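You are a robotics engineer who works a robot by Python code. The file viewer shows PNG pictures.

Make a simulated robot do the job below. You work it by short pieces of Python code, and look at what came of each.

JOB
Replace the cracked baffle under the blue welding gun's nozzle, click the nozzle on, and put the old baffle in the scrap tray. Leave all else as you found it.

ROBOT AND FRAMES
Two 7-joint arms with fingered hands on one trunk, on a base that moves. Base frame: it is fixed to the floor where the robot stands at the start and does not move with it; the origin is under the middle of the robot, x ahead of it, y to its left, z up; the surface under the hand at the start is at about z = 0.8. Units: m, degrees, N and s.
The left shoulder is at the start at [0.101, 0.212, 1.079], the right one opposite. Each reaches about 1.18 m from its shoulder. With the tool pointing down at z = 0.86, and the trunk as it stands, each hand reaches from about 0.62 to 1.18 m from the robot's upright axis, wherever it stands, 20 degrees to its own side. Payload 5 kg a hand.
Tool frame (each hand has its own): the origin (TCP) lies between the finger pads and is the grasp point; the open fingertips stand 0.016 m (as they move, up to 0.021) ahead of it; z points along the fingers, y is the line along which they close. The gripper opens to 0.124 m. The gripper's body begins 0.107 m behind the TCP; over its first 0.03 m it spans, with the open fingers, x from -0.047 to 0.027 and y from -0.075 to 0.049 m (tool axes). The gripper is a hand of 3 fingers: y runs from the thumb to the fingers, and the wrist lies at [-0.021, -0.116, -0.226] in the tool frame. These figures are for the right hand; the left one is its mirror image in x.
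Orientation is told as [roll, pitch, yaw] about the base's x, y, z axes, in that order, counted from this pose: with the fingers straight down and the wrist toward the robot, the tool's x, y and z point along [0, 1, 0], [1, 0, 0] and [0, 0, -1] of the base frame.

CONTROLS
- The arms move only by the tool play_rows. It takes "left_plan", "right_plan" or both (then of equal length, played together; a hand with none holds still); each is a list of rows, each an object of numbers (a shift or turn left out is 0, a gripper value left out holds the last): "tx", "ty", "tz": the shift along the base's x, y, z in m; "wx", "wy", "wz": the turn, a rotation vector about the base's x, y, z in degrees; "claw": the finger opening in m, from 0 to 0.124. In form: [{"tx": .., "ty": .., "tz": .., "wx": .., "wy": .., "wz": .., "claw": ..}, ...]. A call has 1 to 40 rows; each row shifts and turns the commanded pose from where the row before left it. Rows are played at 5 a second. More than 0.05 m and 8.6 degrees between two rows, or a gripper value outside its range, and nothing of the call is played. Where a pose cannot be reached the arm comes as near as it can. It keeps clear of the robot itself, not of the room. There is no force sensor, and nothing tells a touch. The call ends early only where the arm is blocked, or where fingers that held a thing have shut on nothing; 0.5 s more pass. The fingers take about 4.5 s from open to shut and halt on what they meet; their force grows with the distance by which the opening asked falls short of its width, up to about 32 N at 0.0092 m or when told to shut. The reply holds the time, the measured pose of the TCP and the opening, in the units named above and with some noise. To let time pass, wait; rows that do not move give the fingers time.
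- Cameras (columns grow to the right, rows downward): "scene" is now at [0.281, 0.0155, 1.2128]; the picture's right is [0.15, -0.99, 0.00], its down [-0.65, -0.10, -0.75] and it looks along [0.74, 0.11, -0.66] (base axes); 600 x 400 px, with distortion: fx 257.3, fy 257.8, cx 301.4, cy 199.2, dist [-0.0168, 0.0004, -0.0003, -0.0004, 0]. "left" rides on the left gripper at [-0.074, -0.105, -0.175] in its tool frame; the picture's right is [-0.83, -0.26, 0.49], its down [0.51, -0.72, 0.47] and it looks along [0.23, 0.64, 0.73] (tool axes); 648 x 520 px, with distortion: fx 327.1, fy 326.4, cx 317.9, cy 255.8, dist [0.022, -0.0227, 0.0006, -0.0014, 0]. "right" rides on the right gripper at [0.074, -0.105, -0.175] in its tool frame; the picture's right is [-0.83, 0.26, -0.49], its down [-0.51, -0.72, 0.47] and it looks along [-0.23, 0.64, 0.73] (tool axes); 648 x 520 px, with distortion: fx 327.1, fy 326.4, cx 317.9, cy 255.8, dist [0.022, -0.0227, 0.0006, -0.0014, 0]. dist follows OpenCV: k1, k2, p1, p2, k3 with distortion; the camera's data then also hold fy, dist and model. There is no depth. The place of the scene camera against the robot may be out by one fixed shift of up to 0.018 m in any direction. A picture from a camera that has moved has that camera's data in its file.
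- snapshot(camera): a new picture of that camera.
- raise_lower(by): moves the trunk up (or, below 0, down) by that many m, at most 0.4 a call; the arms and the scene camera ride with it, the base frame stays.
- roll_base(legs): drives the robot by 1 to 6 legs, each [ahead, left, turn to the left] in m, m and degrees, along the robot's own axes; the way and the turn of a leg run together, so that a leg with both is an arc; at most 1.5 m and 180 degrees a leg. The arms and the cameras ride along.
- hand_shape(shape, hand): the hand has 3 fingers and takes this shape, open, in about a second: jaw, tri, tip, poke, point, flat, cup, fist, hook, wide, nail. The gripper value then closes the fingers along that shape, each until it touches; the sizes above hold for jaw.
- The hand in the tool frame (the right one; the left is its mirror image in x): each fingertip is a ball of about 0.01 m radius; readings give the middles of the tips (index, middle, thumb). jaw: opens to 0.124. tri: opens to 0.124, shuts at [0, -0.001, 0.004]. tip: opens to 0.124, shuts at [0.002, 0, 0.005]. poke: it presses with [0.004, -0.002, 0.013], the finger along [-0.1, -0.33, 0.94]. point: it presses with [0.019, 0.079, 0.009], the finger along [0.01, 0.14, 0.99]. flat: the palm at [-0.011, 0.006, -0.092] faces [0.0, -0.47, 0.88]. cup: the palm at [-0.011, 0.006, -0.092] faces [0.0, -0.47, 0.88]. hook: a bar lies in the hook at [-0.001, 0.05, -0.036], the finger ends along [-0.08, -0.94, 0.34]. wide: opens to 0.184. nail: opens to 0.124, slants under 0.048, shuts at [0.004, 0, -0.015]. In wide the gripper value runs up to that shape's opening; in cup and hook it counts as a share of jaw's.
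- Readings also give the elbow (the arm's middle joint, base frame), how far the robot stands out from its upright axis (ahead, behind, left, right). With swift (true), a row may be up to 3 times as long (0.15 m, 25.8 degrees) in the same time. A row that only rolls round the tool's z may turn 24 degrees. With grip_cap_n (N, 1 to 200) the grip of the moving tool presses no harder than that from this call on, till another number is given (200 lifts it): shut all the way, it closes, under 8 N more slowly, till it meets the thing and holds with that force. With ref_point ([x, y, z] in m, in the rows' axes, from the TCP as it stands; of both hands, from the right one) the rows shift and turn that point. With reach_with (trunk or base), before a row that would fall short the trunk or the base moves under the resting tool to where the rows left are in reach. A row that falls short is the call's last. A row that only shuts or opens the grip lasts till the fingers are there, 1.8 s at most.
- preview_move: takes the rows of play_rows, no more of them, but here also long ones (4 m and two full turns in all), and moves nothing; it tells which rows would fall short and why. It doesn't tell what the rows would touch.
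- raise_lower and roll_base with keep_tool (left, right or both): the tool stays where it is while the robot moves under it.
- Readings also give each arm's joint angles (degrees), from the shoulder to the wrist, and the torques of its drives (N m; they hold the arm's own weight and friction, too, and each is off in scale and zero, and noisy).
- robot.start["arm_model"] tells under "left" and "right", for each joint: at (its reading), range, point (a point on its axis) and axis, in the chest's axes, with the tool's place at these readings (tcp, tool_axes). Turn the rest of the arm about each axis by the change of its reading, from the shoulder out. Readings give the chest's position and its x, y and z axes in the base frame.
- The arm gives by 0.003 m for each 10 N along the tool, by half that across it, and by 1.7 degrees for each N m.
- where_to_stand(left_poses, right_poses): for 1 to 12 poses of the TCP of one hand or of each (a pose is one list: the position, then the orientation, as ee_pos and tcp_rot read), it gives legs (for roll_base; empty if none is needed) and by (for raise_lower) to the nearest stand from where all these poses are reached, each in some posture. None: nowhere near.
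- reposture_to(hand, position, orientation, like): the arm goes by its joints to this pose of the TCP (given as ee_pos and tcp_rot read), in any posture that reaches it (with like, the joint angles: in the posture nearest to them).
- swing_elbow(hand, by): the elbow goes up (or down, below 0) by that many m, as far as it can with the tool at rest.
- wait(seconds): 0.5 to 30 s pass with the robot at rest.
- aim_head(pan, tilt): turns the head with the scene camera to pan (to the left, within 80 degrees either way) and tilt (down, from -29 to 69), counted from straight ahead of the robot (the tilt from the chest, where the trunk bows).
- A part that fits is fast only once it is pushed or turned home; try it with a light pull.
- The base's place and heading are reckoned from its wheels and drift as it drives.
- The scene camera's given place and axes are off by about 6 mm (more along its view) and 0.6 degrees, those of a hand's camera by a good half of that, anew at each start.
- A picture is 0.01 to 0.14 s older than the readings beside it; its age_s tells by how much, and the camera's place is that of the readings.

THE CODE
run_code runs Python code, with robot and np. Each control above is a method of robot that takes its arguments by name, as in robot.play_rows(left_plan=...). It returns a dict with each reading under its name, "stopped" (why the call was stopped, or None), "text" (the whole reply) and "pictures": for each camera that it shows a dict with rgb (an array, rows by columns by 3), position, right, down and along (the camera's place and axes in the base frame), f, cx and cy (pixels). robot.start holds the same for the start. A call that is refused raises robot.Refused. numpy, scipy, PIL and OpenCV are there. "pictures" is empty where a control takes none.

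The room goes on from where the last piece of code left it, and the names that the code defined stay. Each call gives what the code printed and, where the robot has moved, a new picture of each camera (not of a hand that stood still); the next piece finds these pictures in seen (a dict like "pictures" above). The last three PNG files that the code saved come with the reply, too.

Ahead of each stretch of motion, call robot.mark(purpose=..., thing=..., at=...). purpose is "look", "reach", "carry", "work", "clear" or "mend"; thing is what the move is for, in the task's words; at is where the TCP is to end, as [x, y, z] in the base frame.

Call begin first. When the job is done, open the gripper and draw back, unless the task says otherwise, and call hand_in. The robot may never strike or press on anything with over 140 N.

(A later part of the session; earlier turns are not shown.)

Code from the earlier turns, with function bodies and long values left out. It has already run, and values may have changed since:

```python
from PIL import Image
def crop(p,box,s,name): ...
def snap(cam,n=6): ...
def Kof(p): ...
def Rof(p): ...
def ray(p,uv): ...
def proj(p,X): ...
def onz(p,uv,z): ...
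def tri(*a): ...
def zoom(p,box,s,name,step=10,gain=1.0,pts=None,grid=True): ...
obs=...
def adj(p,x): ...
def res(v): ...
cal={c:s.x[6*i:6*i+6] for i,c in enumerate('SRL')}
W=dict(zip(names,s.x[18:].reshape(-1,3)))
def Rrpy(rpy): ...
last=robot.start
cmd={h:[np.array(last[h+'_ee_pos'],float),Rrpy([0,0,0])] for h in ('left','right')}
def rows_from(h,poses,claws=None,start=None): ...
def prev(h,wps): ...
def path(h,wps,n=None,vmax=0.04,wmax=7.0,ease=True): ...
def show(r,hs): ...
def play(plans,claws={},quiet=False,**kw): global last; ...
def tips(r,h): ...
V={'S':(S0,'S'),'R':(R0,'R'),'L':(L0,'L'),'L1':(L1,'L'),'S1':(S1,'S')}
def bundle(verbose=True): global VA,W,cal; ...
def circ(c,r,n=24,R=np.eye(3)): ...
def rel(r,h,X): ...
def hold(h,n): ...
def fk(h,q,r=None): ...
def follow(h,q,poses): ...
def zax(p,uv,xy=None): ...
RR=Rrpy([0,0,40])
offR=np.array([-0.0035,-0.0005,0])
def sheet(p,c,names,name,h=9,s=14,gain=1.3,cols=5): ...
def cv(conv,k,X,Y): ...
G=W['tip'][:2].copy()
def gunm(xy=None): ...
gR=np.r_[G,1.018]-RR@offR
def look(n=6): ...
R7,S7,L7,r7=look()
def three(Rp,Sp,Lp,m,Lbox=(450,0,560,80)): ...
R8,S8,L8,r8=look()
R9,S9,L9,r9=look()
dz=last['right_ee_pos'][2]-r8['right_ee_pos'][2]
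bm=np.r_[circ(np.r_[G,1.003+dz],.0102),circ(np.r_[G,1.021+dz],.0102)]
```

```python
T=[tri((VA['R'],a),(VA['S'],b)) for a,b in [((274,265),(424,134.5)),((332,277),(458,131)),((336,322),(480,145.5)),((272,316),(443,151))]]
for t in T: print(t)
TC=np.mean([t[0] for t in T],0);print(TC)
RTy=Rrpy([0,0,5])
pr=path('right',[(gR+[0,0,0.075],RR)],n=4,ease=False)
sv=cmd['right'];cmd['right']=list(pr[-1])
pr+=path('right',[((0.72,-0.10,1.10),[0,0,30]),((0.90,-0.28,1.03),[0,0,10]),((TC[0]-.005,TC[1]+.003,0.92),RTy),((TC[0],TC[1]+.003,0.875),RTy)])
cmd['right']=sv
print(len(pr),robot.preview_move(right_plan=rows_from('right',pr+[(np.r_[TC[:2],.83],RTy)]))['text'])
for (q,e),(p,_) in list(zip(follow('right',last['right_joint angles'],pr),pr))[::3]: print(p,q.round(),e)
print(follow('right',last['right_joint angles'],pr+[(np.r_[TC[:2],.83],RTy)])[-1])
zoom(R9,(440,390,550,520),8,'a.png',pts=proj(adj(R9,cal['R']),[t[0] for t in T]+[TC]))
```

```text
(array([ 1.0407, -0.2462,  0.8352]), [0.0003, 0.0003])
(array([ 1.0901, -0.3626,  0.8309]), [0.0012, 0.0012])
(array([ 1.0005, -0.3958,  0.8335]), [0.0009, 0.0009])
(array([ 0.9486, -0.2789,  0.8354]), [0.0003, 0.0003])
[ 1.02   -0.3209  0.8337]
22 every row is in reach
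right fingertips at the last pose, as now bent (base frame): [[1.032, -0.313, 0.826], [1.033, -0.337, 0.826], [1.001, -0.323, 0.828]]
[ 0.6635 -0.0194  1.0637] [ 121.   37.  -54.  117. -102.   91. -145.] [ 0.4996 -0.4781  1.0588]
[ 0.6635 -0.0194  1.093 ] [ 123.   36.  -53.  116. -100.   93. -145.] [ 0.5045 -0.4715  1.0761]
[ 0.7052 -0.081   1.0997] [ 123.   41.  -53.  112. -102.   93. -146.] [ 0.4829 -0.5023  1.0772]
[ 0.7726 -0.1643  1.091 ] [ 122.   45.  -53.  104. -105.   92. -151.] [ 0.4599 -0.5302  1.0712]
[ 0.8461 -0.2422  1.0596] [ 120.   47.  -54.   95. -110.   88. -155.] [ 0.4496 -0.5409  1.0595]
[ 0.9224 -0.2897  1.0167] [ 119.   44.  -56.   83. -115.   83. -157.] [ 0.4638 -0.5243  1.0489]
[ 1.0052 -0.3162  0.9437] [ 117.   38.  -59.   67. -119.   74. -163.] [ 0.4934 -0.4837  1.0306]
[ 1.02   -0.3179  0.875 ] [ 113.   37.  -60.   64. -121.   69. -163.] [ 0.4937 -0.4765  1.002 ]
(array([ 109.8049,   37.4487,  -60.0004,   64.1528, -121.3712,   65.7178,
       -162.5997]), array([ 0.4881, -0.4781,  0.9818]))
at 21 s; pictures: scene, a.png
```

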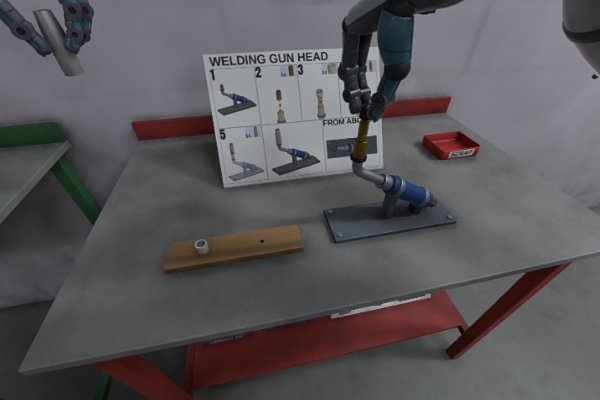

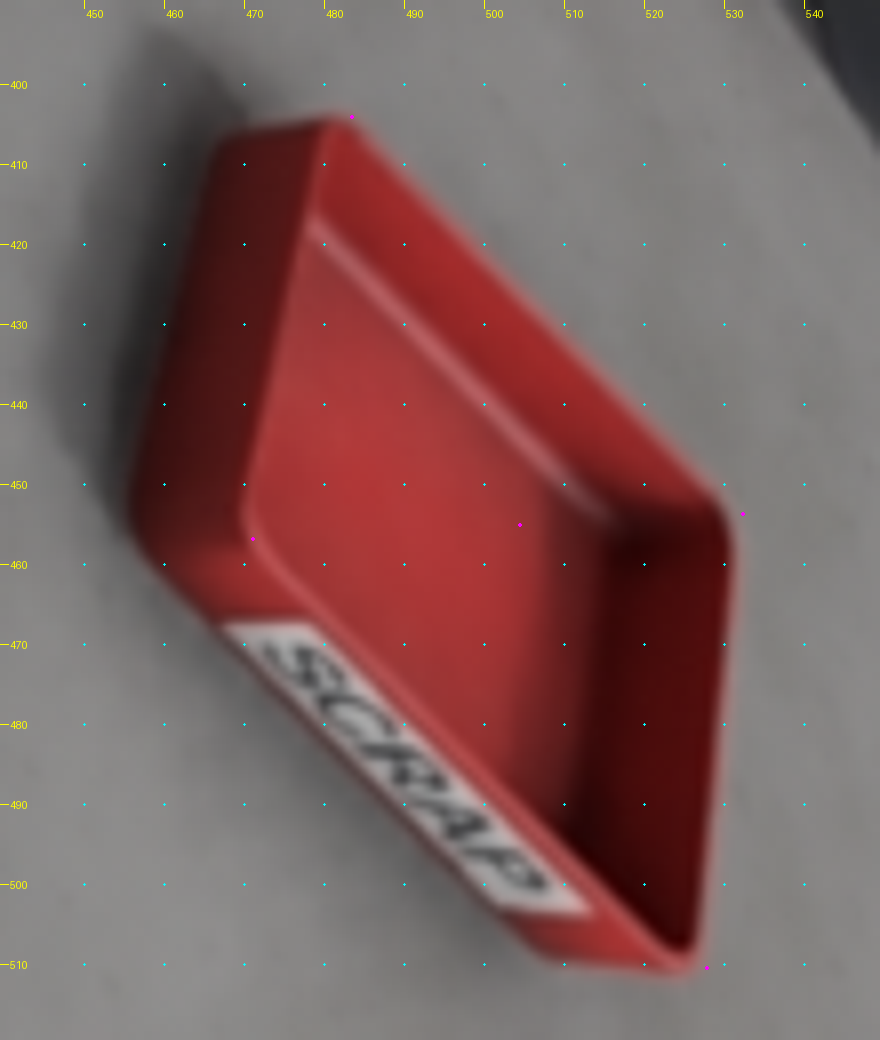

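```python
TP=np.array([1.017,-0.317,0.827])
RTy=Rrpy([0,0,2])
pr=path('right',[(gR+[0,0,0.075],RR)],n=4,ease=False)
sv=cmd['right'];cmd['right']=list(pr[-1])
pr+=path('right',[((0.72,-0.10,1.10),[0,0,28]),((0.90,-0.28,1.03),[0,0,8]),((TP[0]-.005,TP[1],0.92),RTy),((TP[0],TP[1],0.85),RTy)])
pr+=[(TP+[0,0,d],RTy) for d in (0.013,0.005,0)]
cmd['right']=sv
robot.mark(purpose='carry',thing='old baffle',at=TP.tolist())
play({'right':pr})
R10=snap('right');S10=snap('scene');r10=last
zoom(R10,(200,200,440,440),4.5,'a.png',gain=1.3,pts=proj(adj(R10,cal['R']),[t[0] for t in T]),grid=False)
zoom(S10,(405,105,495,170),11,'b.png',gain=1.4,grid=False)
```

```text
stopped: None clock 26.6 chest [0.085, -0.0002, 1.0912] base [0.0003, -0.0016, 0.1]
right cmd [ 1.017 -0.317  0.827]
   ee_pos [1.0144, -0.3173, 0.8282]
   tcp_rot [-0.1, 0.1, 2.1]
   gripper_width 0.0108
   fingertips [[0.009, 0.0124, 0.0052], [-0.0161, 0.013, 0.0049], [0.0013, -0.0193, 0.0025]]
   joint angles [110.0, 38.0, -61.4, 65.9, -123.1, 66.2, -157.7]
   joint torques [53.7, 9.24, 15.14, 8.84, -0.36, -1.1, 0.52]
   elbow [0.4861, -0.4809, 0.9846]
["right joints allow a turn about the tool's z of: [100.0, -10.0]"]
at 27 s; pictures: scene, right, a.png, b.png
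```

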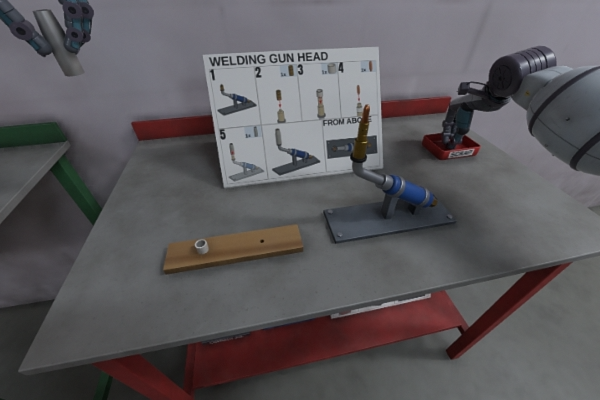

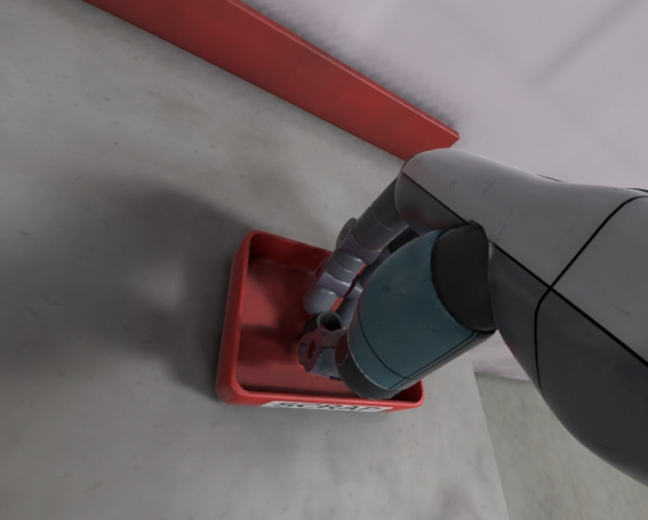

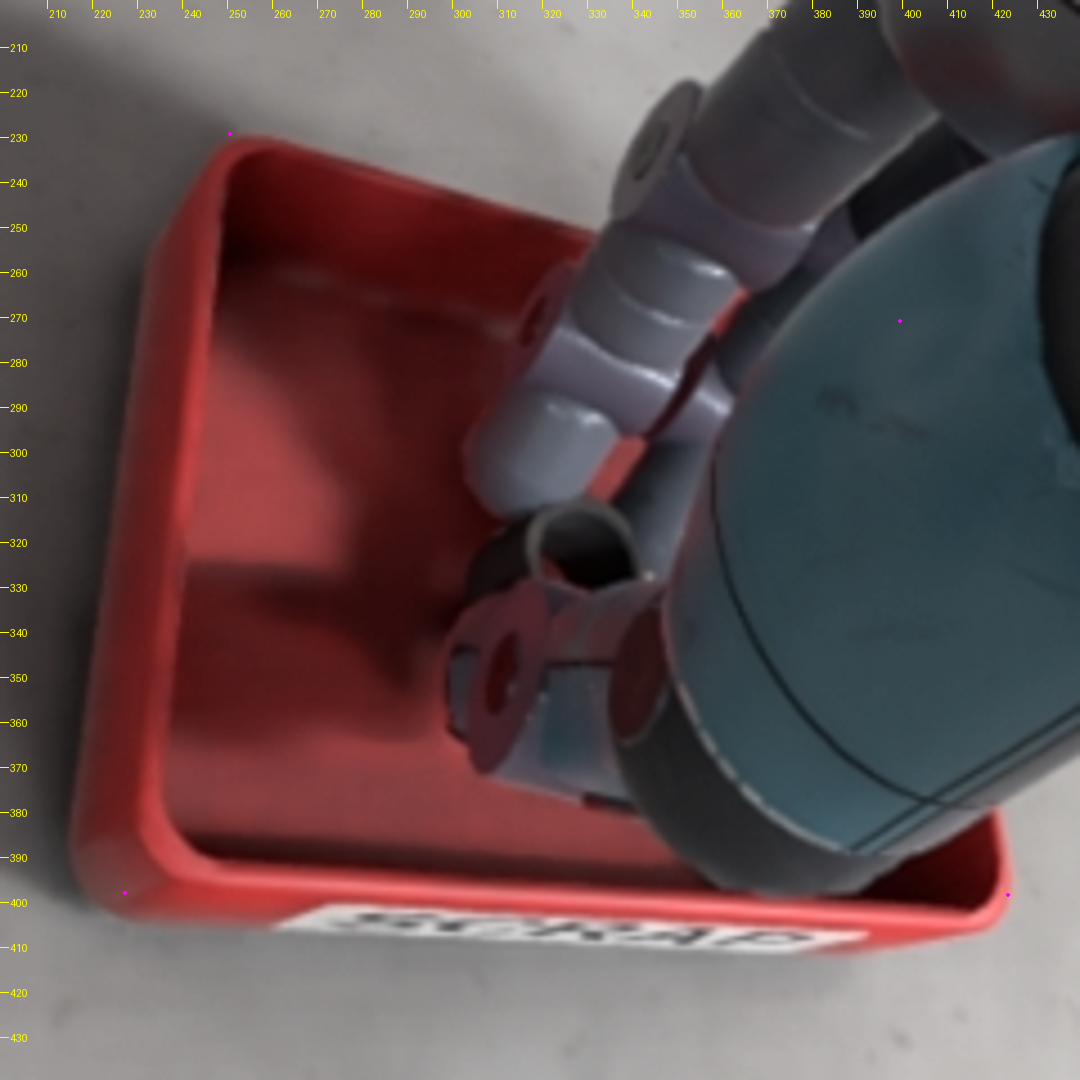

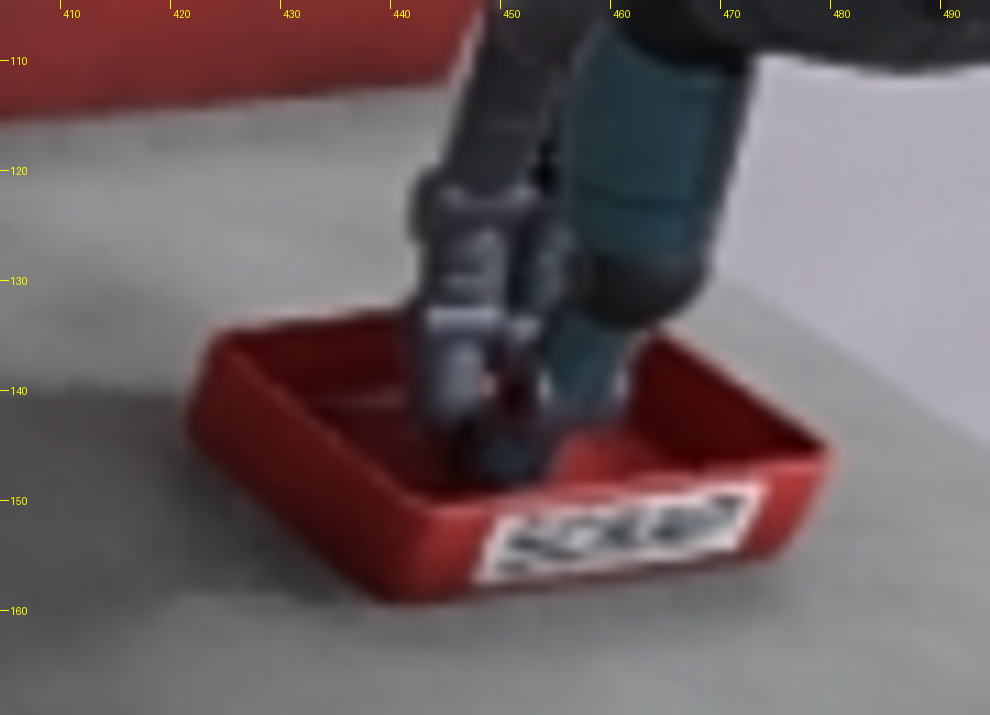

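```python
B=W['baf'].copy()
offR=np.array([-0.0032,-0.0003,0])
preB=np.r_[B[:2],0.885]-RR@offR
sv=cmd['right'];cmd['right']=[TP+[0,0,.05],RTy]
toB=path('right',[((0.97,-0.30,0.99),[0,0,5]),((0.80,-0.17,1.105),[0,0,22]),((0.65,-0.01,1.12),[0,0,35]),((0.565,0.16,1.05),RR),(preB+[0,-.005,.04],RR),(preB,RR)],vmax=0.043)
print(len(toB),max(np.linalg.norm([r['tx'],r['ty'],r['tz']]) for r in rows_from('right',toB)))
cmd['right']=sv
print(robot.preview_move(right_plan=rows_from('right',[(TP+[0,0,.05],RTy)]+toB+[(preB-[0,0,.05],RR)]))['text'])
gunpts=np.array([np.r_[G,z] for z in np.linspace(.94,1.06,7)]+[np.r_[G,.94]+t*np.array([.07,-.2,-.1]) for t in np.linspace(0,1,8)])
for (q,e),(p,_) in list(zip(follow('right',last['right_joint angles'],toB+[(preB-[0,0,.05],RR)]),toB+[(preB-[0,0,.05],RR)]))[::-2][::-1]:
    pts=fk('right',q)[2];seg=np.array([pts[3]+t*(pts[5]-pts[3]) for t in np.linspace(0,1,20)])
    print(p,q.round(),e,round(np.linalg.norm(seg[:,None]-gunpts[None],axis=2).min(),3))
```

```text
27 0.04259281358055719
every row is in reach
right fingertips at the last pose, as now bent (base frame): [[0.55, 0.259, 0.831], [0.567, 0.24, 0.831], [0.532, 0.233, 0.833]]
[ 1.0037 -0.3142  0.9214] [ 116.   39.  -60.   68. -121.   73. -158.] [ 0.4897 -0.4874  1.0222] 0.312
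[ 0.9715 -0.3006  0.988 ] [ 119.   41.  -59.   74. -118.   79. -158.] [ 0.4833 -0.5     1.0469] 0.354
[ 0.9256 -0.2732  1.0371] [ 121.   43.  -57.   81. -114.   84. -158.] [ 0.474  -0.5132  1.0618] 0.378
[ 0.8678 -0.2285  1.0784] [ 123.   44.  -56.   90. -110.   88. -156.] [ 0.4687 -0.5201  1.0743] 0.364
[ 0.8091 -0.1781  1.1031] [ 124.   43.  -54.   98. -107.   92. -152.] [ 0.4693 -0.5194  1.0821] 0.347
[ 0.7534 -0.1271  1.1119] [ 124.   42.  -54.  106. -104.   94. -148.] [ 0.4752 -0.5122  1.0858] 0.326
[ 0.6973 -0.07    1.1178] [ 125.   39.  -53.  112. -102.   95. -143.] [ 0.4899 -0.4926  1.0925] 0.311
[ 0.6498 -0.0098  1.12  ] [ 127.   35.  -54.  116. -100.   96. -138.] [ 0.5116 -0.4592  1.1013] 0.298
[0.6099 0.0572 1.1061] [ 128.   28.  -56.  119. -102.   97. -131.] [ 0.5365 -0.4114  1.1071] 0.273
[0.5771 0.1255 1.0733] [ 127.   21.  -60.  121. -106.   96. -125.] [ 0.5581 -0.3562  1.1012] 0.235
[0.5596 0.1806 1.0312] [ 125.   16.  -65.  121. -112.   95. -121.] [ 0.5708 -0.3095  1.0849] 0.197
[0.5493 0.2272 0.9641] [ 122.   11.  -71.  120. -119.   92. -117.] [ 0.5762 -0.2719  1.0508] 0.159
[0.5475 0.2448 0.8989] [ 118.   10.  -76.  120. -126.   89. -116.] [ 0.5735 -0.2629  1.0133] 0.146
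[0.5475 0.2457 0.835 ] [ 113.   11.  -81.  120. -132.   86. -115.] [ 0.566  -0.2699  0.9761] 0.15
at 27 s; pictures: scene
```

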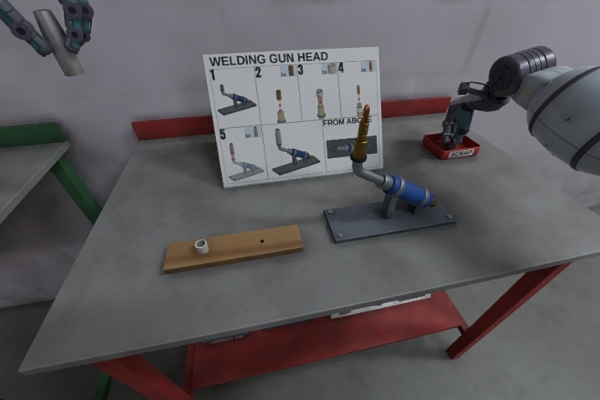

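```python
def fore(q):
    _,_,pts,ax=fk('right',q); d=(pts[4]-pts[5]);d/=np.linalg.norm(d)
    return np.array([pts[5]+t*d for t in np.linspace(0,.44,23)]),d
for (q,e),(p,_) in list(zip(follow('right',last['right_joint angles'],toB+[(preB-[0,0,.05],RR)]),toB+[(preB-[0,0,.05],RR)]))[-8:]:
    seg,_=fore(q);D=np.linalg.norm(seg[:,None]-gunpts[None],axis=2)
    print(p,round(D.min(),3),D.min(1).argmin()*.02)
seg,d=fore(last['right_joint angles']);a=np.cross(d,[0,0,1]);a/=np.linalg.norm(a);Rm=np.c_[a,np.cross(d,a),d]
zoom(S10,(440,20,600,200),6,'a.png',gain=1.3,grid=False,pts=proj(adj(S10,cal['S']),np.concatenate([circ(seg[i],.08,48,Rm) for i in (7,9)])))
```

```text
[0.5665 0.1547 1.054 ] 0.208 0.2
[0.5596 0.1806 1.0312] 0.186 0.22
[0.5536 0.206  1.    ] 0.162 0.24
[0.5493 0.2272 0.9641] 0.142 0.24
[0.5475 0.2403 0.9272] 0.13 0.24
[0.5475 0.2448 0.8989] 0.127 0.24
[0.5475 0.2457 0.885 ] 0.128 0.24
[0.5475 0.2457 0.835 ] 0.133 0.22
at 27 s; pictures: a.png
```

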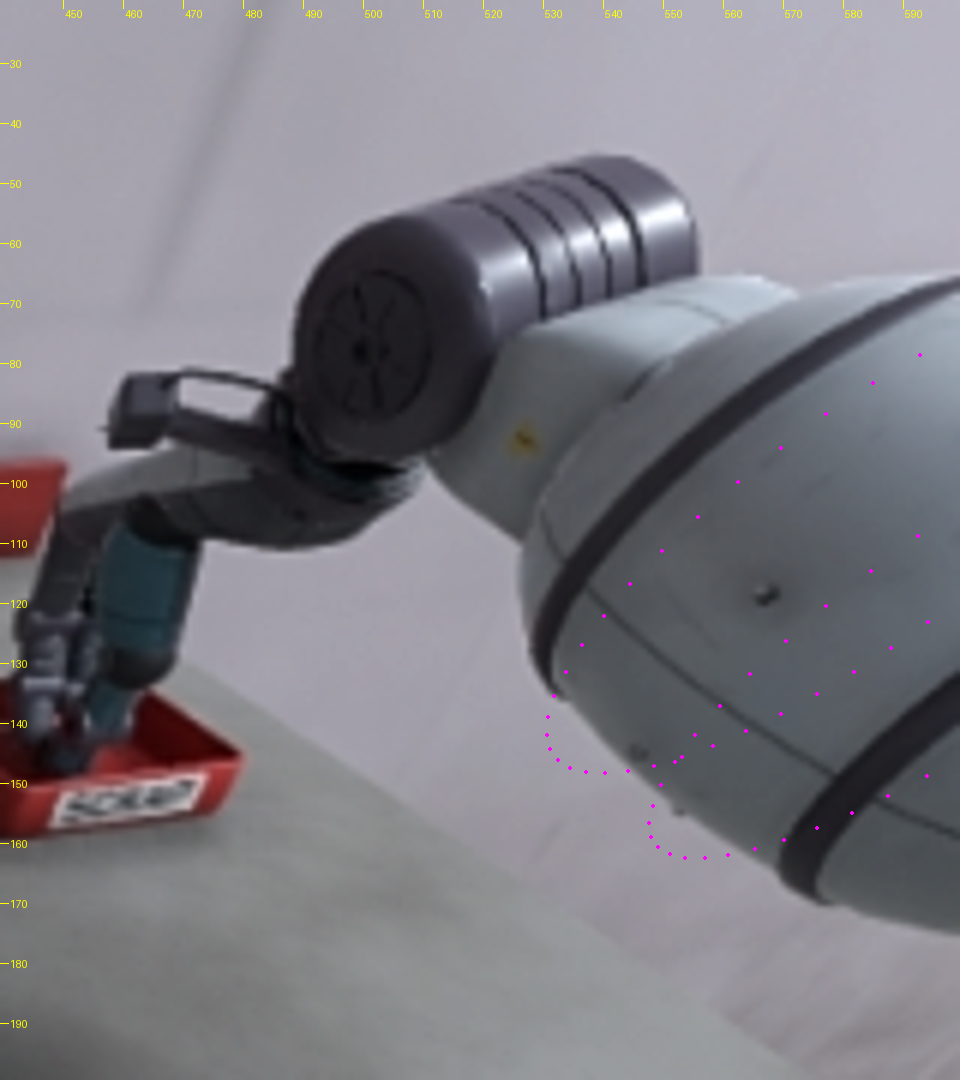

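```python
RB=Rrpy([0,0,10]); preB=np.r_[B[:2],0.885]-RB@offR
sv=cmd['right'];cmd['right']=[TP+[0,0,.05],RTy]
toB=path('right',[((0.97,-0.30,0.99),[0,0,3]),((0.80,-0.17,1.10),[0,0,7]),((0.65,-0.01,1.115),[0,0,10]),((0.555,0.16,1.05),RB),(preB+[0,-.005,.04],RB),(preB,RB)],vmax=0.043)
cmd['right']=sv
pv=robot.preview_move(right_plan=rows_from('right',[(TP+[0,0,.05],RTy)]+toB+[(preB-[0,0,.05],RB)]))['text'];print(pv)
cl=[]
for (q,e),(p,_) in list(zip(follow('right',last['right_joint angles'],toB+[(preB-[0,0,.05],RB)]),toB+[(preB-[0,0,.05],RB)])):
    seg,_=fore(q);D=np.linalg.norm(seg[:,None]-gunpts[None],axis=2);cl.append(D.min())
print(np.round(cl,3),q,e)
robot.mark(purpose='clear',thing='old baffle',at=(TP+[0,0,.05]).tolist())
lo=TP-[0,0,.003]
play({'right':[(lo,RTy),(lo,RTy),(TP+[0,0,.005],RTy),(TP+[0,0,.024],RTy),(TP+[0,0,.05],RTy)]},{'right':[None,0.032,None,None,None]})
R11=snap('right');r11=last
zoom(R11,(200,240,420,440),4.5,'a.png',gain=1.3,grid=False)
```

```text
every row is in reach
right fingertips at the last pose, as now bent (base frame): [[0.559, 0.257, 0.831], [0.563, 0.232, 0.831], [0.53, 0.243, 0.833]]
[0.297 0.316 0.338 0.356 0.371 0.372 0.361 0.349 0.337 0.326 0.315 0.307
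 0.3   0.296 0.291 0.286 0.277 0.262 0.244 0.223 0.202 0.18  0.155 0.134
 0.121 0.117 0.118 0.121] [ 117.6959    4.4151  -85.6948  117.9011 -133.2591  103.478   -84.1659] [ 0.5755 -0.213   1.0083]
stopped: None clock 29.1 chest [0.0851, -0.0003, 1.0911] base [0.0003, -0.0016, 0.1]
right cmd [ 1.017 -0.317  0.877]
   ee_pos [1.0165, -0.3162, 0.877]
   tcp_rot [-0.1, 0.1, 2.1]
   gripper_width 0.0321
   fingertips [[0.0087, 0.025, 0.0048], [-0.0157, 0.0262, 0.0049], [0.0001, -0.027, 0.0046]]
   joint angles [113.5, 37.7, -61.0, 65.8, -121.8, 69.6, -158.3]
   joint torques [53.71, 7.16, 15.06, 8.1, -0.32, -1.08, 0.48]
   elbow [0.4923, -0.4787, 1.008]
["right joints allow a turn about the tool's z of: [100.0, -10.0]"]
at 29 s; pictures: scene, right, a.png
```

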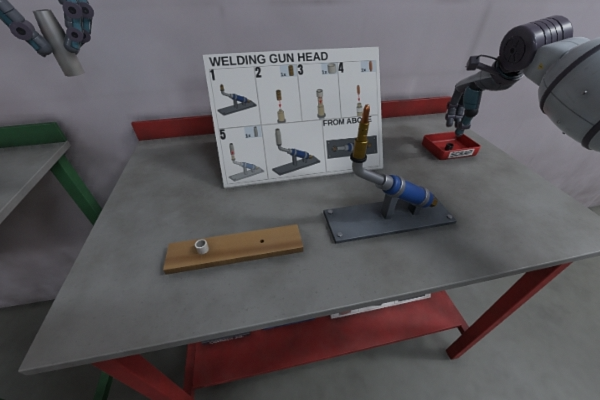

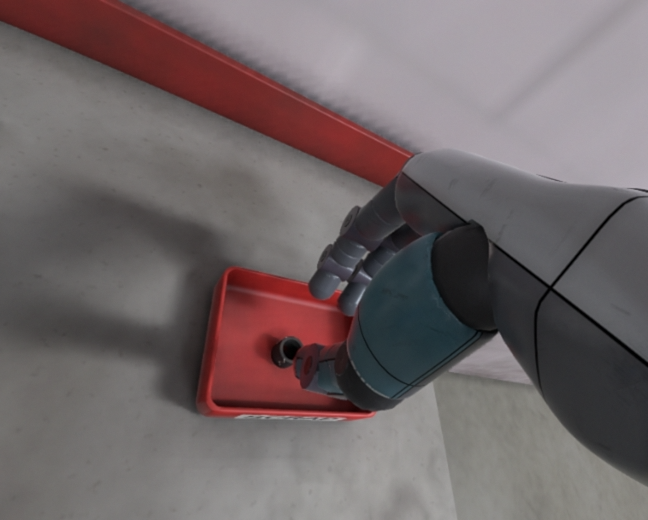

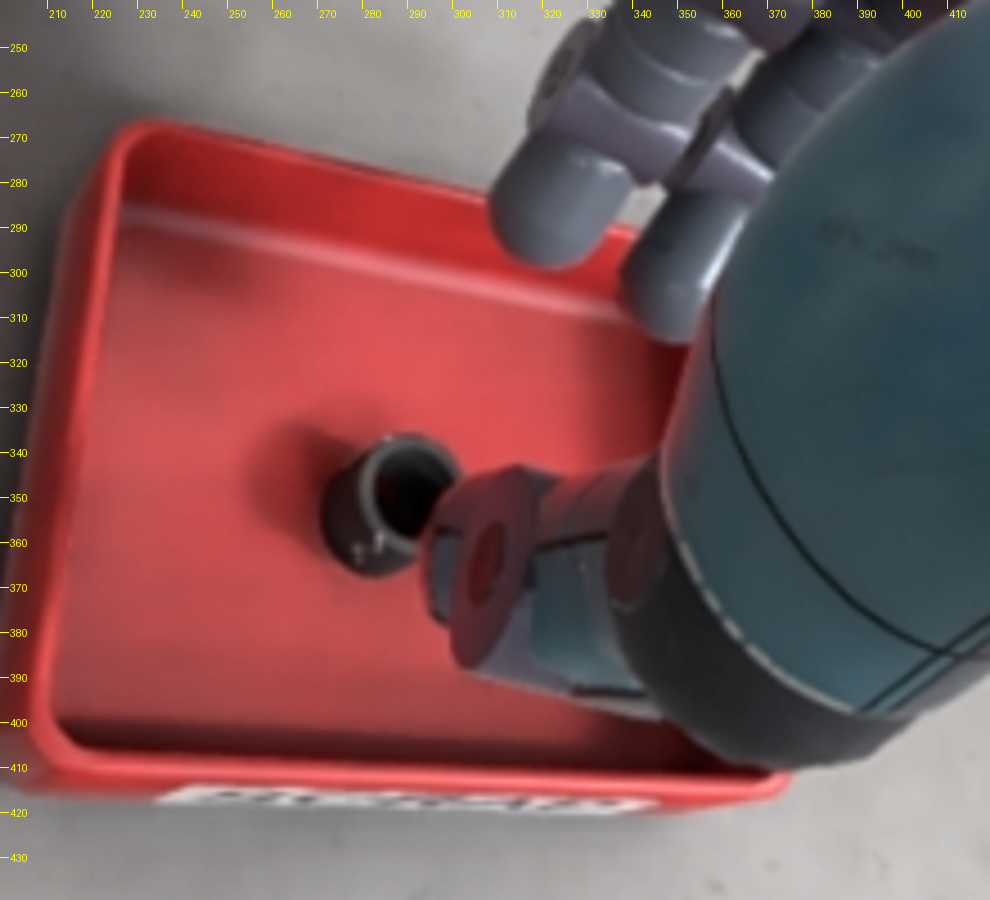

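```python
def mk(yaw):
    RB=Rrpy([0,0,yaw]); preB=np.r_[B[:2],0.885]-RB@offR
    return RB,preB,path('right',[((0.97,-0.30,0.99),[0,0,3]),((0.80,-0.17,1.10),[0,0,20]),((0.65,-0.01,1.115),[0,0,min(yaw,42)]),((0.555,0.16,1.05),[0,0,yaw*.7+.3*42]),(preB+[0,-.005,.04],RB),(preB,RB)],vmax=0.043)
for yaw in (40,55,70,80):
    RB,preB,toB=mk(yaw); full=toB+[(preB-[0,0,.05],RB)]
    cl=[]
    for q,e in follow('right',last['right_joint angles'],full):
        seg,_=fore(q);cl.append(np.linalg.norm(seg[:,None]-gunpts[None],axis=2).min())
    print(yaw,len(toB),round(min(cl),3),q.round(),e,robot.preview_move(right_plan=rows_from('right',full))['text'].splitlines()[0])
```

```text
40 27 0.127 [ 114.   11.  -81.  120. -132.   86. -115.] [ 0.5666 -0.2702  0.9782] every row is in reach
55 27 0.123 [ 111.   13.  -78.  119. -127.   79. -133.] [ 0.5586 -0.2883  0.9564] every row is in reach
70 27 0.111 [ 108.   14.  -75.  117. -119.   74. -152.] [ 0.5517 -0.2967  0.9377] every row is in reach
80 27 0.1 [ 106.   14.  -73.  114. -113.   73. -165.] [ 0.5484 -0.2965  0.9275] every row is in reach
at 29 s; pictures: scene
```

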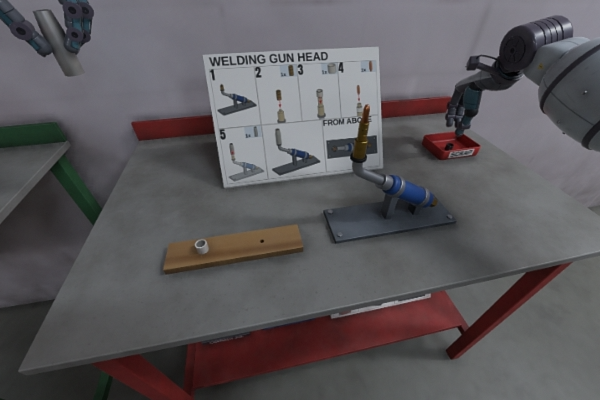

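```python
RB=RR; preB=np.r_[B[:2],0.94]-RB@offR
toB=path('right',[((0.97,-0.30,0.99),[0,0,3]),((0.80,-0.17,1.10),[0,0,20]),((0.65,-0.01,1.115),[0,0,36]),((0.565,0.17,1.05),RB),(preB,RB)],vmax=0.043)
robot.mark(purpose='reach',thing='new baffle',at=[float(preB[0]),float(preB[1]),0.834])
play({'right':toB},{'right':[None,None,0.036,0.04]+[None]*(len(toB)-4)})
R12,S12,L12,r12=look()
seg,_=fore(last['right_joint angles']);print(np.linalg.norm(seg[:,None]-gunpts[None],axis=2).min(),last['left_ee_pos'])
def bafm(b): return np.r_[circ(b,.0102),circ(b,.0078),circ(b-[0,0,.018],.0102)]
u,v=proj(R12,B)[0].astype(int)
zoom(R12,(u-40,v-40,u+40,v+40),12,'a.png',gain=1.2,grid=False,pts=proj(adj(R12,cal['R']),bafm(B)))
```

```text
stopped: None clock 34.7 chest [0.0839, 0.0001, 1.0887] base [0.0003, -0.0016, 0.1]
right cmd [0.5475 0.2457 0.94  ]
   ee_pos [0.5468, 0.247, 0.9408]
   tcp_rot [-0.2, 0.2, 40.1]
   gripper_width 0.0391
   fingertips [[0.0096, 0.0298, 0.005], [-0.0163, 0.0286, 0.0052], [0.0003, -0.0311, 0.0039]]
   joint angles [120.6, 9.3, -73.2, 119.0, -121.6, 91.6, -116.6]
   joint torques [41.86, 2.57, 16.7, 2.42, -1.09, -0.67, 0.55]
   elbow [0.5783, -0.255, 1.036]
["right joints allow a turn about the tool's z of: [310.0, -40.0]"]
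0.12976128348817073 [0.6703, 0.4508, 1.1241]
at 35 s; pictures: scene, right, a.png
```

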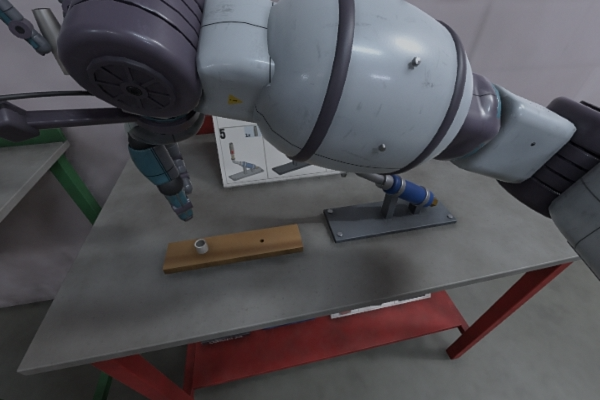

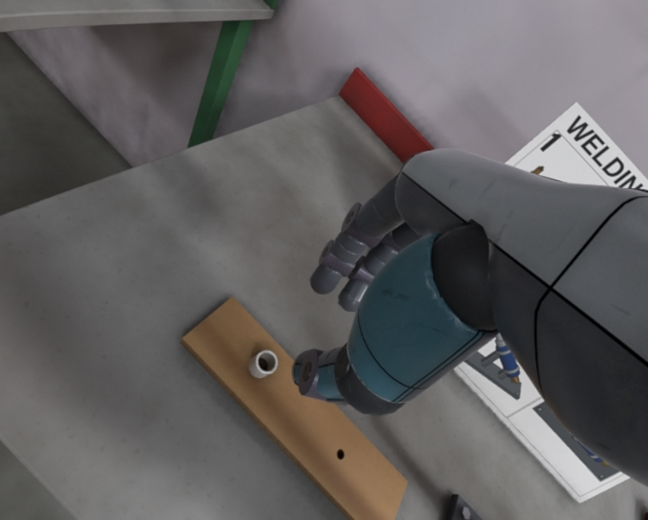

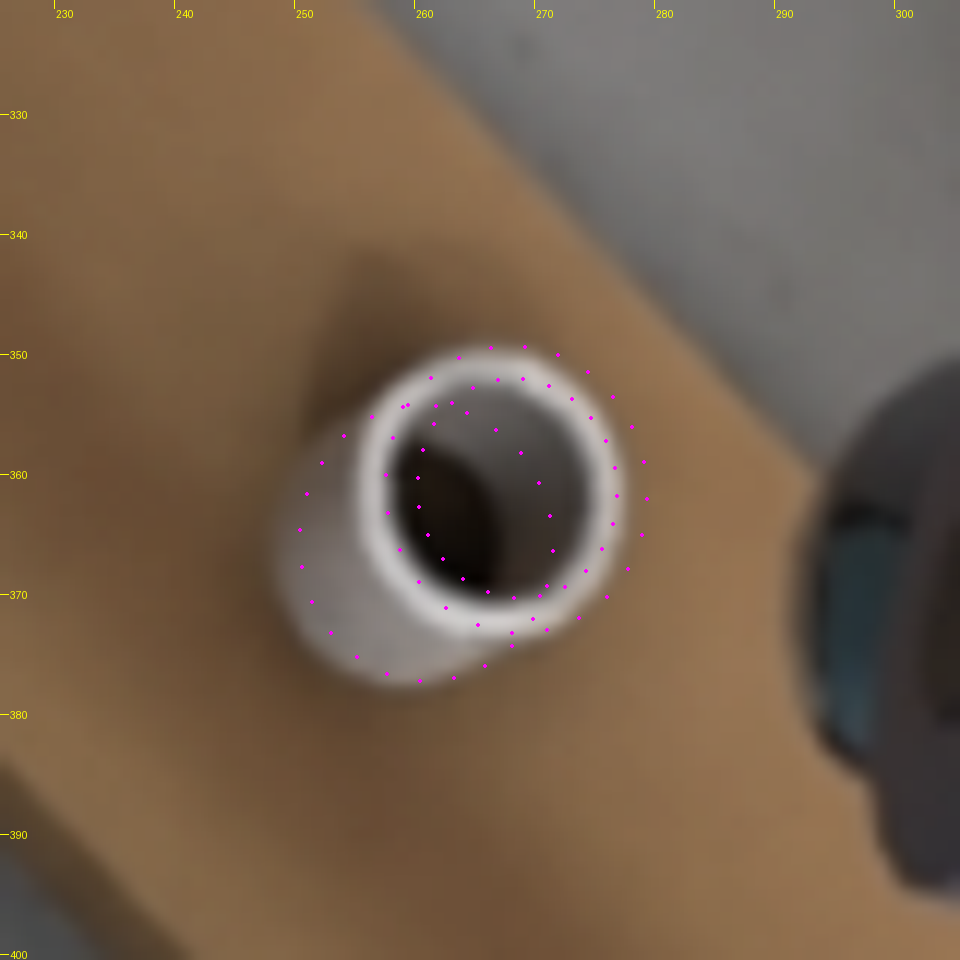

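```python
cR12=sheet(R12,'R',['cardTL','cardBR','picBL','plateBL','hole','bdBL','bdFL','bdBR'],'a.png')
Image.fromarray(L12['rgb']).resize((1296,1040)).save('b.png')
```

```text
at 35 s; pictures: a.png, b.png
```

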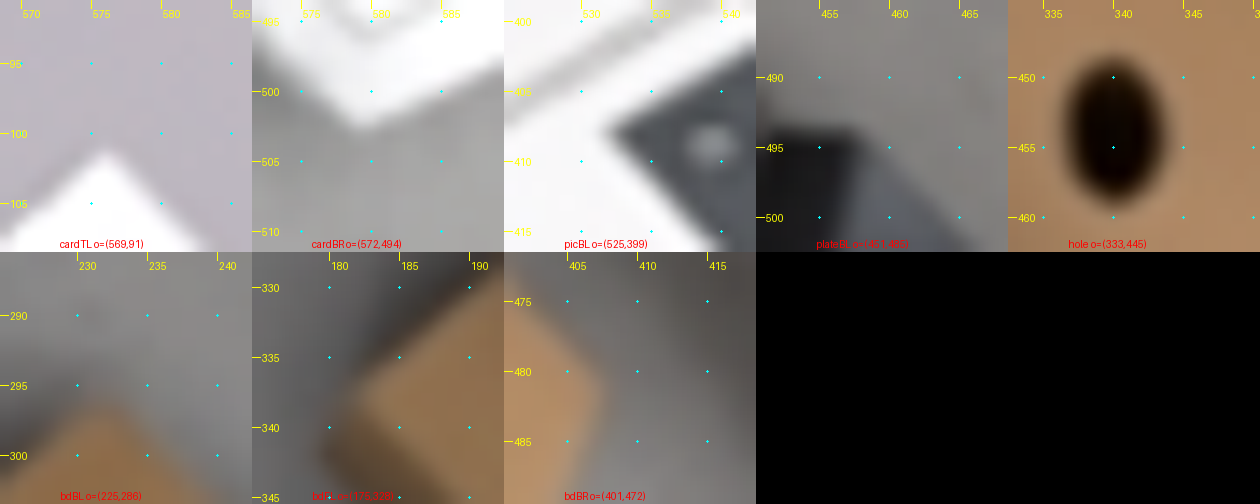

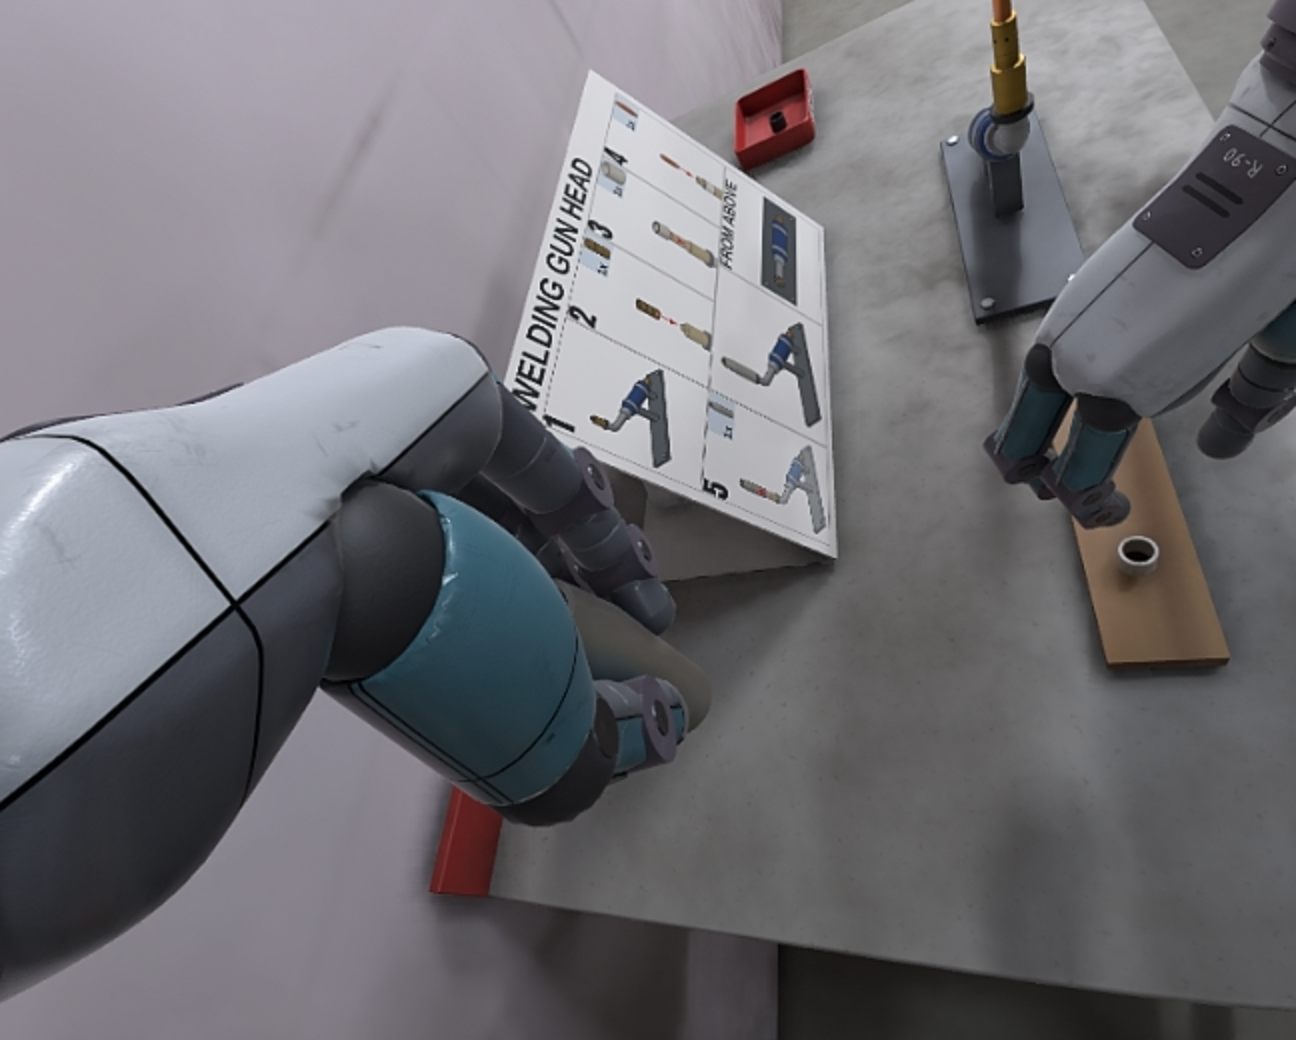

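```python
V['R12']=(R12,'R')
for k,xy in dict(cardTL=(108,149),cardBR=(360,130),picBL=(603,131),plateBL=(861,128),hole=(1115,133),bdBL=(108,392),bdFL=(355,398),bdBR=(609,385)).items(): obs[k]['R12']=cv(cR12,k,*xy)
obs['baf']['R12']=(266.4,361.5)
cal_old={k:v.copy() for k,v in cal.items()}
bundle(False)
print({k:W[k] for k in ['baf','hole','tip']})
Bn=onz(adj(R12,cal['R']),(266.4,361.5),W['baf'][2]);print(Bn)
assert np.linalg.norm(Bn-B)<0.005
B=Bn
gB=np.r_[B[:2],W['hole'][2]+0.0195]-RB@offR+[0.0003,-0.0006,0]
play({'right':path('right',[(gB+[0,0,.012],RB)],n=5)+[(gB+[0,0,.004],RB),(gB,RB)]})
R13,S13,L13,r13=look()
seg,_=fore(last['right_joint angles']);print(np.linalg.norm(seg[:,None]-gunpts[None],axis=2).min(),rel(last,'right',B))
def threeB(Rp,Sp,Lp,m):
    zoom(Rp,(270,265,390,385),9,'a.png',gain=1.2,pts=proj(adj(Rp,cal['R']),m),grid=False)
    zoom(Sp,(165,200,240,280),12,'b.png',gain=1.6,pts=proj(adj(Sp,cal['S']),m),grid=False)
    zoom(Lp,(520,225,620,320),10,'c.png',gain=1.3,pts=proj(adj(Lp,cal['L']),m),grid=False)
threeB(R13,S13,L13,np.r_[bafm(B),tips(last,'right')])
```

```text
cost 42.895086860641264
[[-0.0022  0.0054  0.0075 -0.0074  0.0046  0.0016]
 [-0.0027 -0.0002  0.0047 -0.0072  0.001  -0.    ]
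 [-0.0006 -0.0029 -0.0012  0.0062  0.0019 -0.0005]]
{'baf': array([0.5492, 0.2434, 0.8327]), 'hole': array([0.5853, 0.1398, 0.8149]), 'tip': array([ 0.6657, -0.0225,  1.0579])}
[0.5483 0.2436 0.8327]
stopped: None clock 36.4 chest [0.0839, 0.0001, 1.0887] base [0.0003, -0.0016, 0.1]
right cmd [0.5468 0.2456 0.8344]
   ee_pos [0.5467, 0.2454, 0.8357]
   tcp_rot [-0.1, 0.1, 40.2]
   gripper_width 0.0391
   fingertips [[0.0096, 0.0298, 0.005], [-0.0163, 0.0286, 0.0052], [0.0003, -0.0311, 0.0039]]
   joint angles [114.1, 11.2, -81.5, 120.3, -131.4, 86.0, -115.0]
   joint torques [41.75, 0.5, 16.53, 5.3, -1.07, -0.51, 0.54]
   elbow [0.5666, -0.2705, 0.9821]
["right joints allow a turn about the tool's z of: [320.0, -40.0]"]
0.133612683926113 [-0.0024  0.0001  0.003 ]
at 36 s; pictures: scene, right, a.png, b.png, c.png
```

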